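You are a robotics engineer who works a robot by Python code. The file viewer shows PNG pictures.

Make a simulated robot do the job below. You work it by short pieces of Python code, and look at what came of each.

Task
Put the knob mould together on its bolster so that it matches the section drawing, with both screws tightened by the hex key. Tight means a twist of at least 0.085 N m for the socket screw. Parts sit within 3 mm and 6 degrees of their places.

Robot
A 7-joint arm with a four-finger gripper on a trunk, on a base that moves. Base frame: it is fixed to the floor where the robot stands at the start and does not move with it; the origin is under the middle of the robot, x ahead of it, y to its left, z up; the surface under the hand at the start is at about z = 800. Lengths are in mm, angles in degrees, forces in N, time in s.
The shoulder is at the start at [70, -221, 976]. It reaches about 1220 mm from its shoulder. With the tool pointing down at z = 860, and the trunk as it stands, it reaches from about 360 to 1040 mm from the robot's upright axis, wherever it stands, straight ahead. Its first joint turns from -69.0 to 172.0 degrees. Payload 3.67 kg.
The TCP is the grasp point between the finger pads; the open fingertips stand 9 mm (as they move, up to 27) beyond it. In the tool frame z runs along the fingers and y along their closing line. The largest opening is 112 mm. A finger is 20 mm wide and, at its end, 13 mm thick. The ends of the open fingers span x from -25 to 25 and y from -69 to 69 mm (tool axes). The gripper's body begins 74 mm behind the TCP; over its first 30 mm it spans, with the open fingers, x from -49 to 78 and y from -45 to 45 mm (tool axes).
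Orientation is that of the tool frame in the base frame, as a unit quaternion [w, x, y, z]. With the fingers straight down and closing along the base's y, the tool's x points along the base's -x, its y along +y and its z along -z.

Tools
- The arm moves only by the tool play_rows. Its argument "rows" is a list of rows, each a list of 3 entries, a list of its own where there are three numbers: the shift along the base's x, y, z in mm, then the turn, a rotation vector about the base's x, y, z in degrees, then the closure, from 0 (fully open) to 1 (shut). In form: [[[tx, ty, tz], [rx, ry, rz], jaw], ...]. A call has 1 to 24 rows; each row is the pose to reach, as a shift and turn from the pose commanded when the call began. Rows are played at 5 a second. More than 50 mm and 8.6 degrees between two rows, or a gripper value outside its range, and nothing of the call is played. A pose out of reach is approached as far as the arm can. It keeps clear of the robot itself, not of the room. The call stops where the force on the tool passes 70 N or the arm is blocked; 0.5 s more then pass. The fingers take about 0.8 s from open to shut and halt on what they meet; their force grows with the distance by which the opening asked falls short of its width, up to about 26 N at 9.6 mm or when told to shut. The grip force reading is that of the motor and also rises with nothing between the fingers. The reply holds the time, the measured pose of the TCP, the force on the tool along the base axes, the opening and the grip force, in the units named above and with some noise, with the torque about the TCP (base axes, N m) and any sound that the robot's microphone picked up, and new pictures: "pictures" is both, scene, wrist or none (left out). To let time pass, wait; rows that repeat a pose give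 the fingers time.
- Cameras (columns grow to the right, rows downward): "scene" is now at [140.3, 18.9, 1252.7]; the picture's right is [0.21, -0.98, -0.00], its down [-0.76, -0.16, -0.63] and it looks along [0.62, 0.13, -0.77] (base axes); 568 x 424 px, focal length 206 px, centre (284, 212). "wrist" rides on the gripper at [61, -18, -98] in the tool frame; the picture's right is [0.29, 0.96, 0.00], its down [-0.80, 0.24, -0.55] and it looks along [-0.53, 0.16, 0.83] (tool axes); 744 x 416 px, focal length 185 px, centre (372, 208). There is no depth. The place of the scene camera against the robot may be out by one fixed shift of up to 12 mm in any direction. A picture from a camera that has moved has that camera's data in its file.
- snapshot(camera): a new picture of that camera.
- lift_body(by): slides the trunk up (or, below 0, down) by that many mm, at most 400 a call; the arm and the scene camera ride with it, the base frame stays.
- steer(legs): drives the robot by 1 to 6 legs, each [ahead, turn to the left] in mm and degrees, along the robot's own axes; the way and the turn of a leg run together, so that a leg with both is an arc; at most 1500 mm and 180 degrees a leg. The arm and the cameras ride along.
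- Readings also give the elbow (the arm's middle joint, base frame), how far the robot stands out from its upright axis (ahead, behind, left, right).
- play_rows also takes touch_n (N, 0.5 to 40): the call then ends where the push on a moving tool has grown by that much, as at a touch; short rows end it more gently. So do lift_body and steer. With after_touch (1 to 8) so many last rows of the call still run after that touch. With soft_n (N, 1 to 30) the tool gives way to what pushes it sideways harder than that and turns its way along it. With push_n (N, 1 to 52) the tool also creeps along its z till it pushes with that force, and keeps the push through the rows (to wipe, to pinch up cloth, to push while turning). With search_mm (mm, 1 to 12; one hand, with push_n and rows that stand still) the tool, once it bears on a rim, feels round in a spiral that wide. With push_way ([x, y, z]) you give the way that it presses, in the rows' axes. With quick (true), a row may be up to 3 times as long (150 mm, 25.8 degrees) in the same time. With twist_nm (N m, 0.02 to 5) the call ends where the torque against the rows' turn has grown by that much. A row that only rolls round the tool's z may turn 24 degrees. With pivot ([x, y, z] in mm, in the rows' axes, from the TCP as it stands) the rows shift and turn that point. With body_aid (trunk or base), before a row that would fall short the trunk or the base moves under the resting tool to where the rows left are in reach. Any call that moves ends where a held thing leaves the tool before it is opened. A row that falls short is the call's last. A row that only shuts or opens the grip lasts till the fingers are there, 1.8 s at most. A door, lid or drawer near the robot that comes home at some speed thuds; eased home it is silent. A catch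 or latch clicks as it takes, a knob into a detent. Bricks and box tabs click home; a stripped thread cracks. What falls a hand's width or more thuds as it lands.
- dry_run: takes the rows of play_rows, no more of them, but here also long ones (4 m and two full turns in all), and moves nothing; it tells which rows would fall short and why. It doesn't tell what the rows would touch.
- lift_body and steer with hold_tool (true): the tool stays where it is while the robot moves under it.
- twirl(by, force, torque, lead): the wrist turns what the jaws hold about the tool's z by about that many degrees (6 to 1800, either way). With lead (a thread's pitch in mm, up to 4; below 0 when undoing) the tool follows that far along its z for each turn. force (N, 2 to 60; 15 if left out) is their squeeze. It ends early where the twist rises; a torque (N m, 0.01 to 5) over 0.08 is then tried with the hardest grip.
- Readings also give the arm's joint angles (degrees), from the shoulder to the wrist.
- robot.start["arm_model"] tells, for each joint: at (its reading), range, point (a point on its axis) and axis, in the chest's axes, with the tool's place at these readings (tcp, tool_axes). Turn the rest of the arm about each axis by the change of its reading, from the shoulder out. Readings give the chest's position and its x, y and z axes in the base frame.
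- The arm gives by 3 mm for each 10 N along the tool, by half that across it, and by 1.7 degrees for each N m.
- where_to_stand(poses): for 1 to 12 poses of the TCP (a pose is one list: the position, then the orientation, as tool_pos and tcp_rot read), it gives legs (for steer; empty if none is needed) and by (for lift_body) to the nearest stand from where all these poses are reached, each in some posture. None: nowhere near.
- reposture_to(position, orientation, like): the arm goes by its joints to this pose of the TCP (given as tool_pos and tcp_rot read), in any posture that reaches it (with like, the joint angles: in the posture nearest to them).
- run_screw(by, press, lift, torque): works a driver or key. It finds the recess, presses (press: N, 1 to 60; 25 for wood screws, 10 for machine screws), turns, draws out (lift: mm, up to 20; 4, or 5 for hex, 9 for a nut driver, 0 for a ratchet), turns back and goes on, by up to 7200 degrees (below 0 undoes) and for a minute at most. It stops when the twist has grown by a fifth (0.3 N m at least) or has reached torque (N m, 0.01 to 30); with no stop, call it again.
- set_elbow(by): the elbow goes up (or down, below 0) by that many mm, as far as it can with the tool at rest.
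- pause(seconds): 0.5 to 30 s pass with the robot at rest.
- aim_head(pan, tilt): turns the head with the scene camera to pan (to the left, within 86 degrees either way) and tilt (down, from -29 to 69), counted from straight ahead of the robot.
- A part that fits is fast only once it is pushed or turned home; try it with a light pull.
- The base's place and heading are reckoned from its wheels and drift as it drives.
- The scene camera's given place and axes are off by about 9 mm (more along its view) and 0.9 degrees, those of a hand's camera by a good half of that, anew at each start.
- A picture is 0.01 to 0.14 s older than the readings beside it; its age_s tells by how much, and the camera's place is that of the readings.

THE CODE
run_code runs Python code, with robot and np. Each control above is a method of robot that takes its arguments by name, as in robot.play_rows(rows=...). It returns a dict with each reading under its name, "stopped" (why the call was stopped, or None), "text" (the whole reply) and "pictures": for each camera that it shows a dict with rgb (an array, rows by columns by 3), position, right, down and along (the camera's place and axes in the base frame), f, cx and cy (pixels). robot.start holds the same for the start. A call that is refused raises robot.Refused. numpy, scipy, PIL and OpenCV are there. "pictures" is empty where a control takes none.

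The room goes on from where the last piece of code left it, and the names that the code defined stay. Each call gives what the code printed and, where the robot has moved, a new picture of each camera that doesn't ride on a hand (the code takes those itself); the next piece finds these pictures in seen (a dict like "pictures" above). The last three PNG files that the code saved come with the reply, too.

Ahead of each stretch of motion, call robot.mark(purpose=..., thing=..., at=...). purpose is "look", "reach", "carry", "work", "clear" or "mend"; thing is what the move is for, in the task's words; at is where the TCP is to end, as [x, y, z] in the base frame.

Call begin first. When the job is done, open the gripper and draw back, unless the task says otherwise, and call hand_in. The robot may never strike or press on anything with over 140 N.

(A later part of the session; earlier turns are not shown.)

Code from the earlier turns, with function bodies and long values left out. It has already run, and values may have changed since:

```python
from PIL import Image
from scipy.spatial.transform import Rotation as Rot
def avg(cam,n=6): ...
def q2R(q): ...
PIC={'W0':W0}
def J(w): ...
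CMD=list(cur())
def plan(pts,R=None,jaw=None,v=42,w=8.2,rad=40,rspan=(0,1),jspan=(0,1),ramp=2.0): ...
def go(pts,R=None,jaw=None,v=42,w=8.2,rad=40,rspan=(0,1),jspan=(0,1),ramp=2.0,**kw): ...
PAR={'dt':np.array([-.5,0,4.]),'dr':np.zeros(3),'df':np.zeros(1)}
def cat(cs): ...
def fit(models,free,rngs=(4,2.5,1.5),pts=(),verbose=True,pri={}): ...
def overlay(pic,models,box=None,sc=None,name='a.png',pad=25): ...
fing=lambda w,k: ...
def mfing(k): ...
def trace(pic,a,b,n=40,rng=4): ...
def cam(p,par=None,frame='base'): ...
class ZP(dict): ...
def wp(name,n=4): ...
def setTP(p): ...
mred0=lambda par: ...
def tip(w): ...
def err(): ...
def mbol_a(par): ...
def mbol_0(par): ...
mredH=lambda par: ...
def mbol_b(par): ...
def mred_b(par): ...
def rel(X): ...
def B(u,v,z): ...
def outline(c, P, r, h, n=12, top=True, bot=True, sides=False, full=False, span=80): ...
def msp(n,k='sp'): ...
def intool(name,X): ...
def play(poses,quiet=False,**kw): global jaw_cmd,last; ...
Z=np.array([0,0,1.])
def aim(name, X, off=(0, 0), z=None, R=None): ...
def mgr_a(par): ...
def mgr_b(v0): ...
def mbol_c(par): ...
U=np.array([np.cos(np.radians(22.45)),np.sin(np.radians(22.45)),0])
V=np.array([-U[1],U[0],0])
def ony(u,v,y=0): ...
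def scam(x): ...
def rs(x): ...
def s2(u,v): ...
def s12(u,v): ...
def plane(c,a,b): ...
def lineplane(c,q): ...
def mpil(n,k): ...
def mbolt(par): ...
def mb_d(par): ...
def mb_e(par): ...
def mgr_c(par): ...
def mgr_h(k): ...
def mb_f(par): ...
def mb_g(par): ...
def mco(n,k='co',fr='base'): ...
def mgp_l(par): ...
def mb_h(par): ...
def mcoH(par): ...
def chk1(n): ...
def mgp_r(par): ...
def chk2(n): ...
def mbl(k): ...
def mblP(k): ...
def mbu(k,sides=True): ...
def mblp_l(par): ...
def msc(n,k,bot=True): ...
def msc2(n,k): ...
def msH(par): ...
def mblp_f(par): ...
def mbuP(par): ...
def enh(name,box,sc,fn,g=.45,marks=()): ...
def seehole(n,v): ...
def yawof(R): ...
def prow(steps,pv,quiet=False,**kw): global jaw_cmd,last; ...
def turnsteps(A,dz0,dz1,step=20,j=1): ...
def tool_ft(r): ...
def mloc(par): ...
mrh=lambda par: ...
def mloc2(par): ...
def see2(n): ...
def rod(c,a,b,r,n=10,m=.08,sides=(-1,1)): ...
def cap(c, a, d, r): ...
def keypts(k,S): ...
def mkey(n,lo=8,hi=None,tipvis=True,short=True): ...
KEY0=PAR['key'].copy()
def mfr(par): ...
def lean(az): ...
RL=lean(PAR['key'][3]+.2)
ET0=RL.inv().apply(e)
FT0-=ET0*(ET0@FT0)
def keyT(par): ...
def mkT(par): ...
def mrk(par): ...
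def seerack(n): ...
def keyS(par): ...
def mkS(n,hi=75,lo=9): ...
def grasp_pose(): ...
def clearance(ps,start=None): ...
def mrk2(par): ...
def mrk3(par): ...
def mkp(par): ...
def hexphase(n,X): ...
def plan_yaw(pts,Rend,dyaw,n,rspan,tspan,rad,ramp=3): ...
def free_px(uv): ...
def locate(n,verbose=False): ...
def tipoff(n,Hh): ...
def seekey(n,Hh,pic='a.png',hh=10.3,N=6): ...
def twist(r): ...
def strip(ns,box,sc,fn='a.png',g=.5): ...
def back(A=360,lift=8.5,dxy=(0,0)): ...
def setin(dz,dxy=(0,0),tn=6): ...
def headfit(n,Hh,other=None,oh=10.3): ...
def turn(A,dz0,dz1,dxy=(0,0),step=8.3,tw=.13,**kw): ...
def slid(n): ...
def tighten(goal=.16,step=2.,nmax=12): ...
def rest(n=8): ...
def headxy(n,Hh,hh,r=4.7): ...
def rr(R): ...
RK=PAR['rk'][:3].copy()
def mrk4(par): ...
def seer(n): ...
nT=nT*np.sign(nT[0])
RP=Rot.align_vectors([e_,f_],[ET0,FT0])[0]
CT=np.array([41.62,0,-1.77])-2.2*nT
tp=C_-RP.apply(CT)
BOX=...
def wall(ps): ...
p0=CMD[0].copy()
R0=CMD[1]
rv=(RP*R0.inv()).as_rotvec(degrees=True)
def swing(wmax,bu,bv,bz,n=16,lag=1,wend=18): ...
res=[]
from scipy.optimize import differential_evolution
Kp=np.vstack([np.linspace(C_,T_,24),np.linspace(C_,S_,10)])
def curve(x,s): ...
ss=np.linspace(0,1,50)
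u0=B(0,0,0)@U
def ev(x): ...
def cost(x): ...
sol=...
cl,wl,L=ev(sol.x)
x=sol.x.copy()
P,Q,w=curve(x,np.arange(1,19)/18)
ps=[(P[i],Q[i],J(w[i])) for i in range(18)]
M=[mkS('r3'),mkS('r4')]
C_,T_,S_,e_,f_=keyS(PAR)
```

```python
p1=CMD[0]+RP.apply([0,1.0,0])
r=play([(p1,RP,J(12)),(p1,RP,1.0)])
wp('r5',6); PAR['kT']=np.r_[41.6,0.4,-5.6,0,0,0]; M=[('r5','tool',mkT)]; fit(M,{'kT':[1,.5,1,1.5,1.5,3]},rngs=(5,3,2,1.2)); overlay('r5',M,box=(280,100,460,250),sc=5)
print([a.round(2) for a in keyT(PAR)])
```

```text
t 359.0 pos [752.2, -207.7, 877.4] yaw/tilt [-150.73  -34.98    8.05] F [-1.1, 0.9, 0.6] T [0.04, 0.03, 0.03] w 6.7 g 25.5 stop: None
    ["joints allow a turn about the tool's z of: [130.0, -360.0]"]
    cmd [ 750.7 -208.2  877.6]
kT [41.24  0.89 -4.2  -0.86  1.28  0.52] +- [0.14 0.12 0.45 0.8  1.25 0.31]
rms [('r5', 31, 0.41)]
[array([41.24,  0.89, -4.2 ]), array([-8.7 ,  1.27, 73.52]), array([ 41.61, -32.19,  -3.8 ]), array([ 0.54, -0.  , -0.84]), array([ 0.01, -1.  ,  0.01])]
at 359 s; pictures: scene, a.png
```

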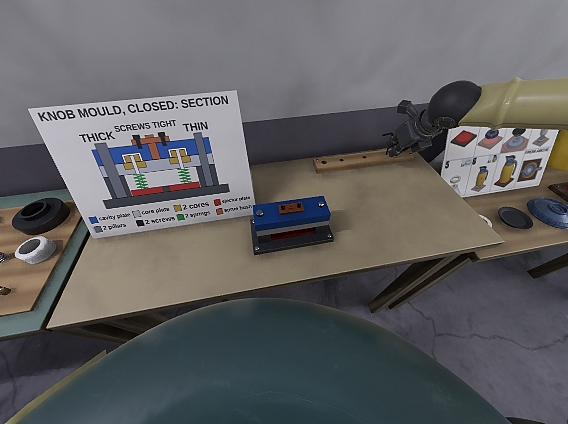

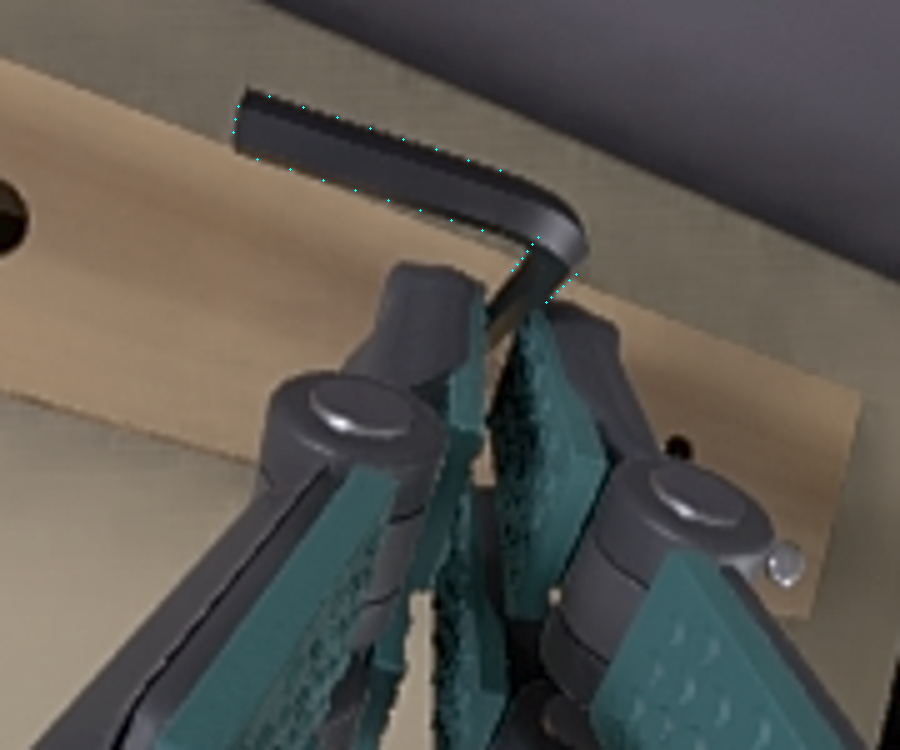

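```python
Ck,Tk,Sk,_,_=keyT(PAR)
p0,R0=CMD[0].copy(),CMD[1]; piv=RK-4*Z; pt=R0.inv().apply(piv-p0)
pre=[]
for z,a in [(1,1.5),(3.5,3.5),(7.5,5),(12.5,5.5),(18,5.5)]:
    Q=Rot.from_rotvec(U*a,degrees=True)*R0; pre.append((piv+z*Z+.03*z*V-Q.apply(pt),Q,1))
print('lean after',np.degrees(np.arcsin(pre[-1][1].apply(ET0)@V)))
tl=KEY0[:3]-RL.apply(Ck); tl[2]=835.6; th=tl+9*Z; print(tl)
CMD[:]=[pre[-1][0],pre[-1][1]]
ps=pre+plan([pre[-1][0]+14*Z-10*U,th+(p0-th)*.25+[0,0,32],th],RL,1.0,v=30,w=7.8,rad=[14,50],rspan=(.04,.95),ramp=2.5)
CMD[:]=[p0,R0]; print(len(ps))
for P,Q,j in ps: print(rel(P).round(0),rel(P+Q.apply(Tk)).round(0),round(min((P+Q.apply(BOX))[:,2])))
rows=[[[float(x) for x in P-p0],[float(x) for x in (Q*R0.inv()).as_rotvec(degrees=True)],1.0] for P,Q,j in ps]
dr=robot.dry_run(rows=rows[:24])['text']; print(dr)
if len(ps)<=24 and 'every row' in dr:
    robot.mark(purpose="carry",thing="hex key",at=[float(v) for v in tl])
    r=play(ps)
    wp('r6',6); M=[('r6','tool',mkT)]; fit(M,{'kT':[1,.5,1,1.5,3,3]},rngs=(6,3,2,1.2)); overlay('r6',M,box=(280,100,460,250),sc=5)
    print([(r['tool_pos']+q2R(r['tcp_rot']).apply(a)).round(1) for a in keyT(PAR)[:3]])
```

```text
lean after 3.299600313469597
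[ 513.44310714 -298.29243711  835.6       ]
22
[ 197. -373.  879.] [ 232. -382.  814.] 905
[ 197. -375.  881.] [ 232. -382.  817.] 910
[ 197. -377.  886.] [ 232. -382.  821.] 915
[ 197. -377.  891.] [ 232. -382.  825.] 921
[ 197. -377.  896.] [ 232. -382.  831.] 926
[ 193. -377.  901.] [ 228. -382.  836.] 931
[ 183. -377.  908.] [ 215. -381.  841.] 942
[ 165. -376.  907.] [ 190. -377.  837.] 951
[ 147. -375.  905.] [ 164. -373.  833.] 955
[ 130. -374.  902.] [ 139. -369.  829.] 958
[ 112. -373.  900.] [ 114. -364.  826.] 961
[  94. -371.  897.] [  90. -359.  824.] 963
[  77. -370.  895.] [  65. -353.  824.] 950
[  59. -369.  892.] [  41. -347.  824.] 936
[  41. -368.  889.] [  18. -341.  824.] 922
[  24. -367.  885.] [  -4. -335.  825.] 907
[   7. -367.  879.] [ -25. -329.  824.] 890
[  -9. -366.  873.] [ -44. -324.  823.] 872
[ -25. -365.  864.] [ -63. -318.  821.] 851
[ -40. -365.  855.] [ -79. -313.  819.] 828
[ -52. -365.  848.] [ -91. -311.  814.] 817
[ -57. -364.  845.] [ -96. -311.  811.] 813
every row is in reach
t 364.0 pos [514.0, -300.3, 845.4] yaw/tilt [131.24  44.51  38.72] F [0.1, 0.8, 0.3] T [0.01, -0.03, 0.01] w 6.7 g 24.9 stop: None
    ["joints allow a turn about the tool's z of: [120.0, -250.0]"]
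    cmd [ 513.4 -298.3  844.6]
kT [41.33  0.44 -4.24 -3.22  5.11 -0.41] +- [0.15 0.12 0.45 0.87 1.57 0.36]
rms [('r6', 31, 0.33)]
[array([ 536.2, -314.9,  813.4]), array([ 456.2, -269.3,  805.5]), array([ 552.6, -286.2,  812.6])]
at 364 s; pictures: scene, a.png
```

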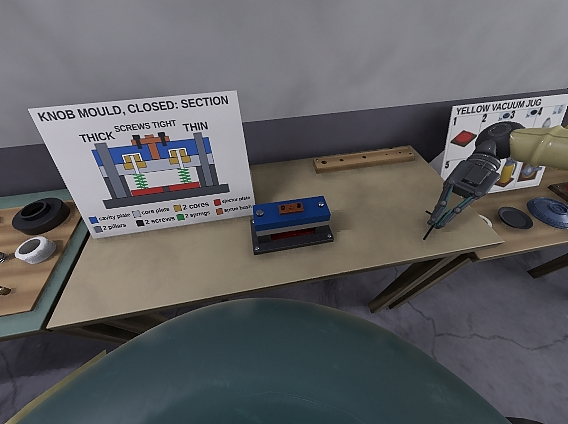

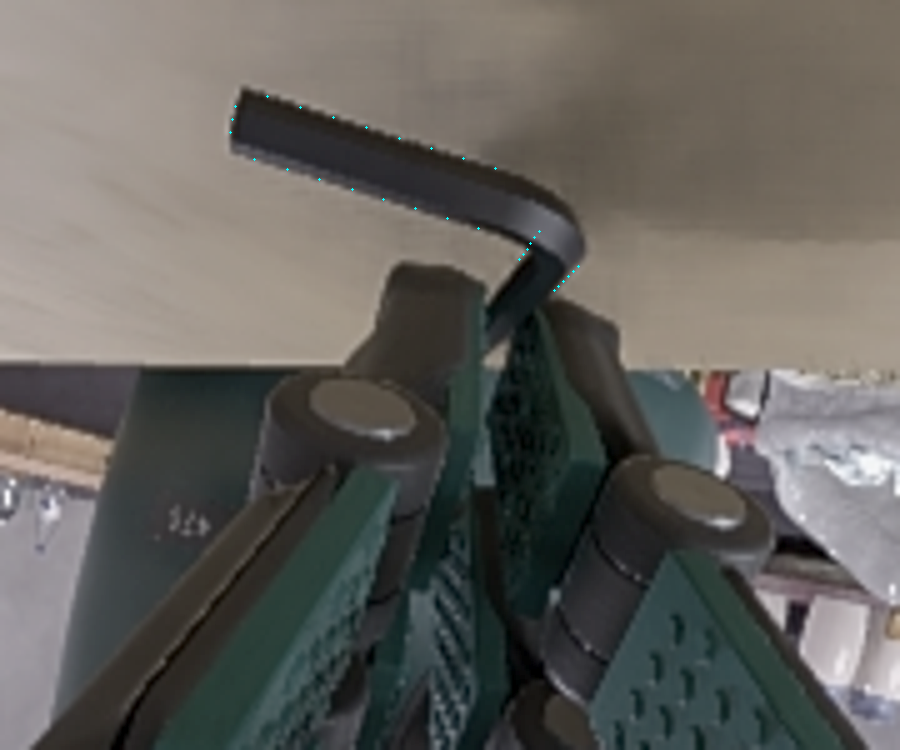

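```python
p0=CMD[0].copy()
r=play([(p0-z*Z,RL,1) for z in (3,5.5,7.3,8.4,9.2)],touch_n=2.5)
wp('r7',4); enh('r7',(280,100,460,250),5,'a.png',.75)
```

```text
t 365.3 pos [514.8, -300.1, 834.9] yaw/tilt [131.21  44.45  38.84] F [-0.5, 0.0, -0.9] T [-0.02, 0.01, 0.03] w 6.7 g 25.1 stop: None
    ["joints allow a turn about the tool's z of: [120.0, -250.0]"]
    cmd [ 513.4 -298.3  835.4]
at 365 s; pictures: scene, a.png
```

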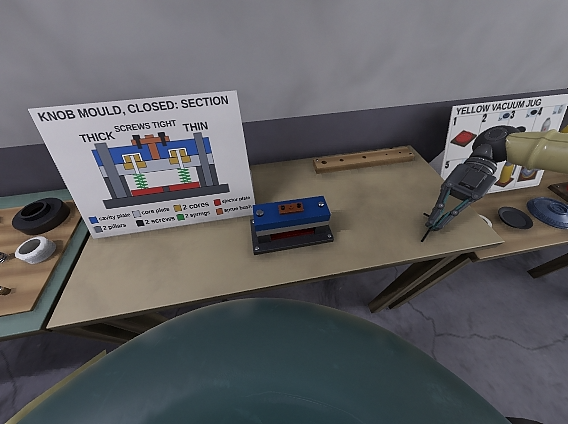

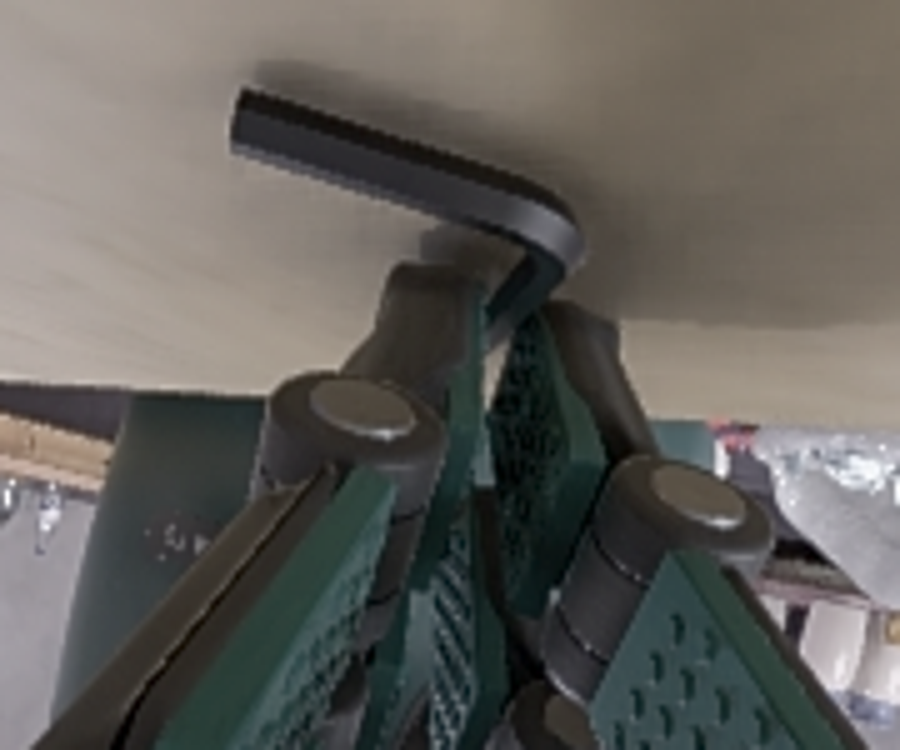

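```python
p0=CMD[0].copy(); te=p0+[0,0,140]
Re=Rot.from_rotvec(RL.apply([0,1,0])*30,degrees=True)*RL
if Re.apply(Z)[2]>RL.apply(Z)[2]: Re=Rot.from_rotvec(-RL.apply([0,1,0])*30,degrees=True)*RL
robot.mark(purpose="clear",thing="hex key",at=[float(v) for v in te])
r=play([(p0,RL,J(20))])
wp('r8',3); enh('r8',(280,100,460,250),5,'a.png',.75)
r=go([te],Re,0.0,v=26,rspan=(.15,1),jspan=(.1,1),ramp=2.5)
print(r['text'])
PIC['sx']=avg('scene',12); enh('sx',(235,180,355,265),9,'b.png',.7); enh('sx',(25,85,260,245),4,'c.png',.8)
```

```text
t 365.9 pos [514.5, -298.7, 835.7] yaw/tilt [131.13  44.26  38.92] F [1.4, 1.0, 3.1] T [0.02, 0.0, 0.01] w 19.6 g 0.0 stop: None
    ['mean force: [0.66, 0.41, 2.11]', "joints allow a turn about the tool's z of: [120.0, -250.0]"]
    cmd [ 513.4 -298.3  835.4]
t 368.0 pos [514.6, -299.3, 977.3] yaw/tilt [144.79  21.6   14.63] F [0.0, -0.7, 0.3] T [0.01, 0.02, -0.03] w 111.7 g 0.1 stop: None
    ["joints allow a turn about the tool's z of: [120.0, -260.0]"]
    cmd [ 513.4 -298.3  975.4]
time: 368.0
tool_pos: [514.6, -299.3, 977.3]
tcp_rot: [-0.063, 0.936, -0.272, -0.215]
wrist_force: [0.0, -0.7, 0.3]
torque: [0.01, 0.02, -0.03]
grip_width: 111.7
grasp_force: 0.1
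joint angles: [148.3, 61.9, 44.4, 118.1, 140.5, 92.4, 77.3]
elbow: [235.1, -667.4, 1189.3]
joints allow a turn about the tool's z of: [120.0, -260.0]
trunk travel left (down, up): [-422.0, 418.0]
robot x, y, heading: [-1.9, 0.1, 0.0]
stands out: [662.0, 280.0, 300.0, 765.0]
chest position: [-0.1, -1.3, 974.9]
chest axes: [[1.0, -0.0001, -0.0002], [0.0001, 1.0, 0.0007], [0.0002, -0.0007, 1.0]]
head pan, tilt: [12.0, 50.7]
at 368 s; pictures: scene, a.png, b.png, c.png
```

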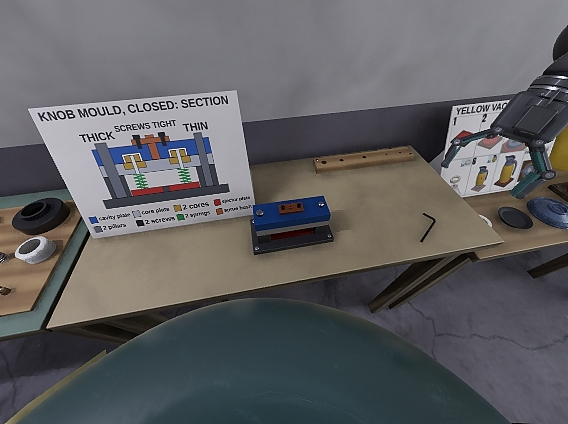

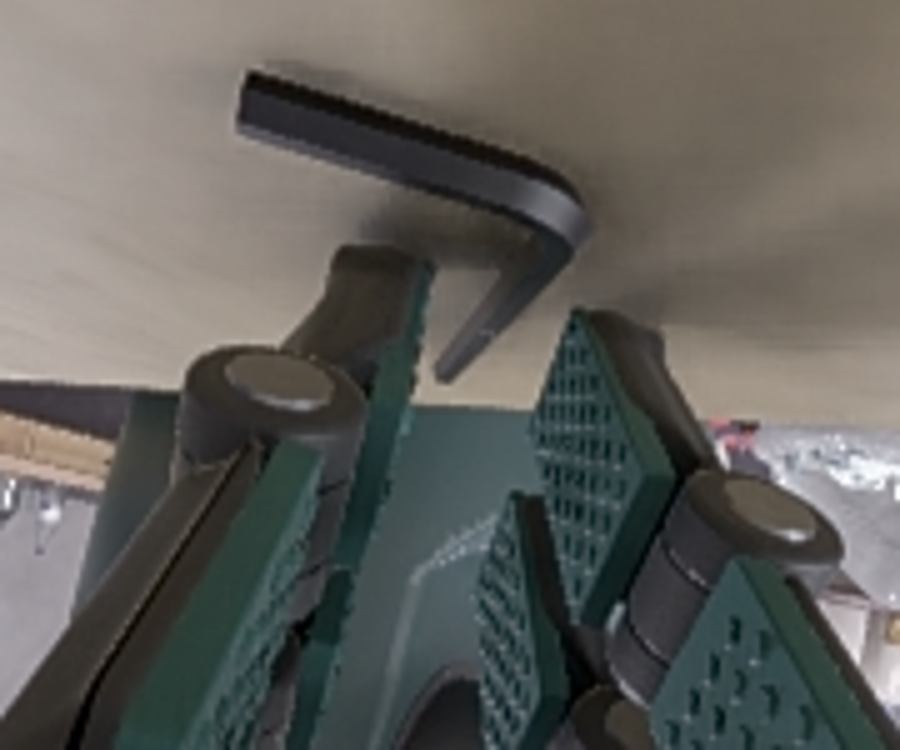

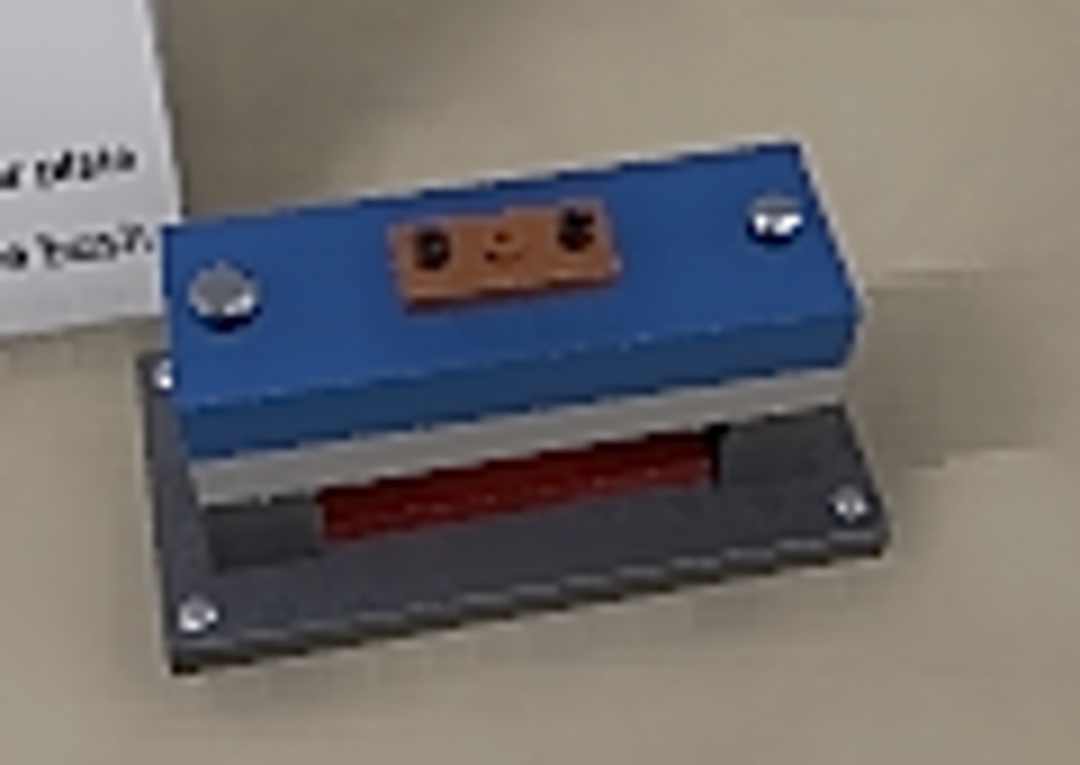

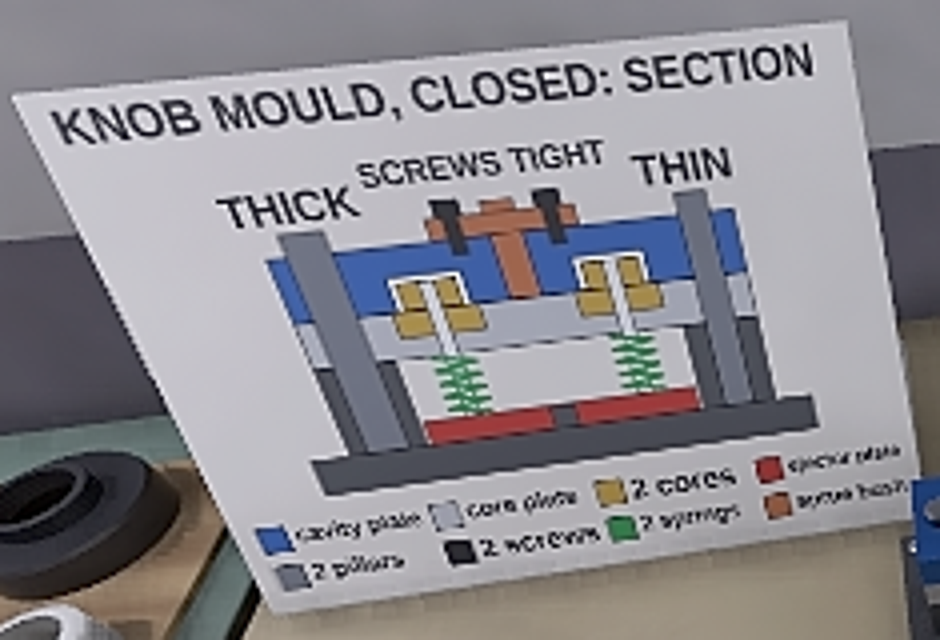

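```python
s0=robot.start['pictures']['scene']; print(s0['position'],s0['along'],PIC['sx']['position'],PIC['sx']['along'])
Image.fromarray(np.vstack([s0['rgb'][60:340],PIC['sx']['rgb'][60:340]])).resize((1136,1120),Image.BICUBIC).save('a.png')
```

```text
[ 140.3   18.9 1252.7] [ 0.62    0.1314 -0.7735] [ 140.3   18.1 1251.3] [ 0.62    0.1318 -0.7735]
at 368 s; pictures: a.png
```

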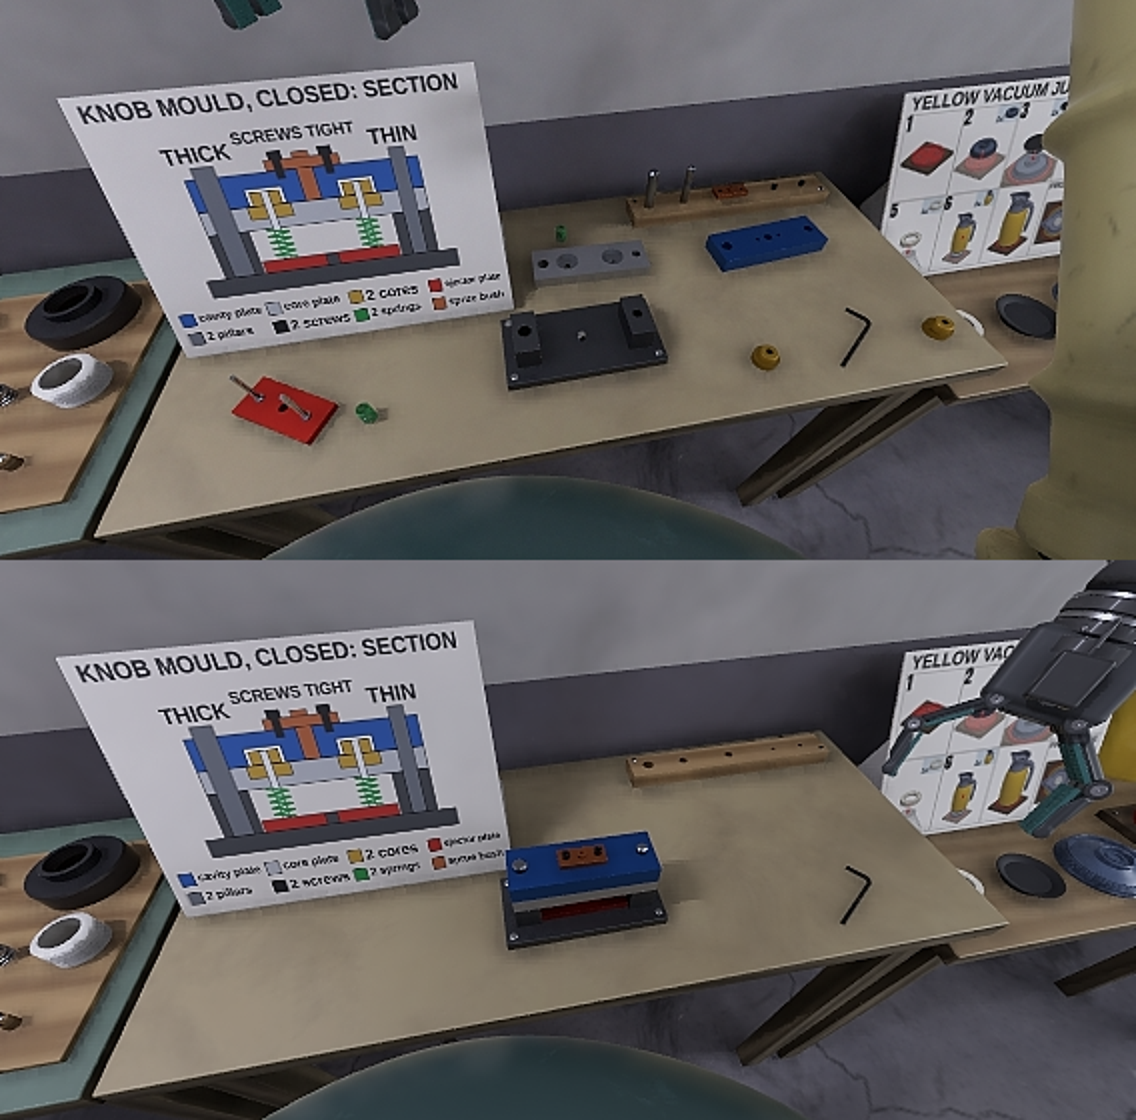

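Request:
hand_in()

```text
Handed in.
```

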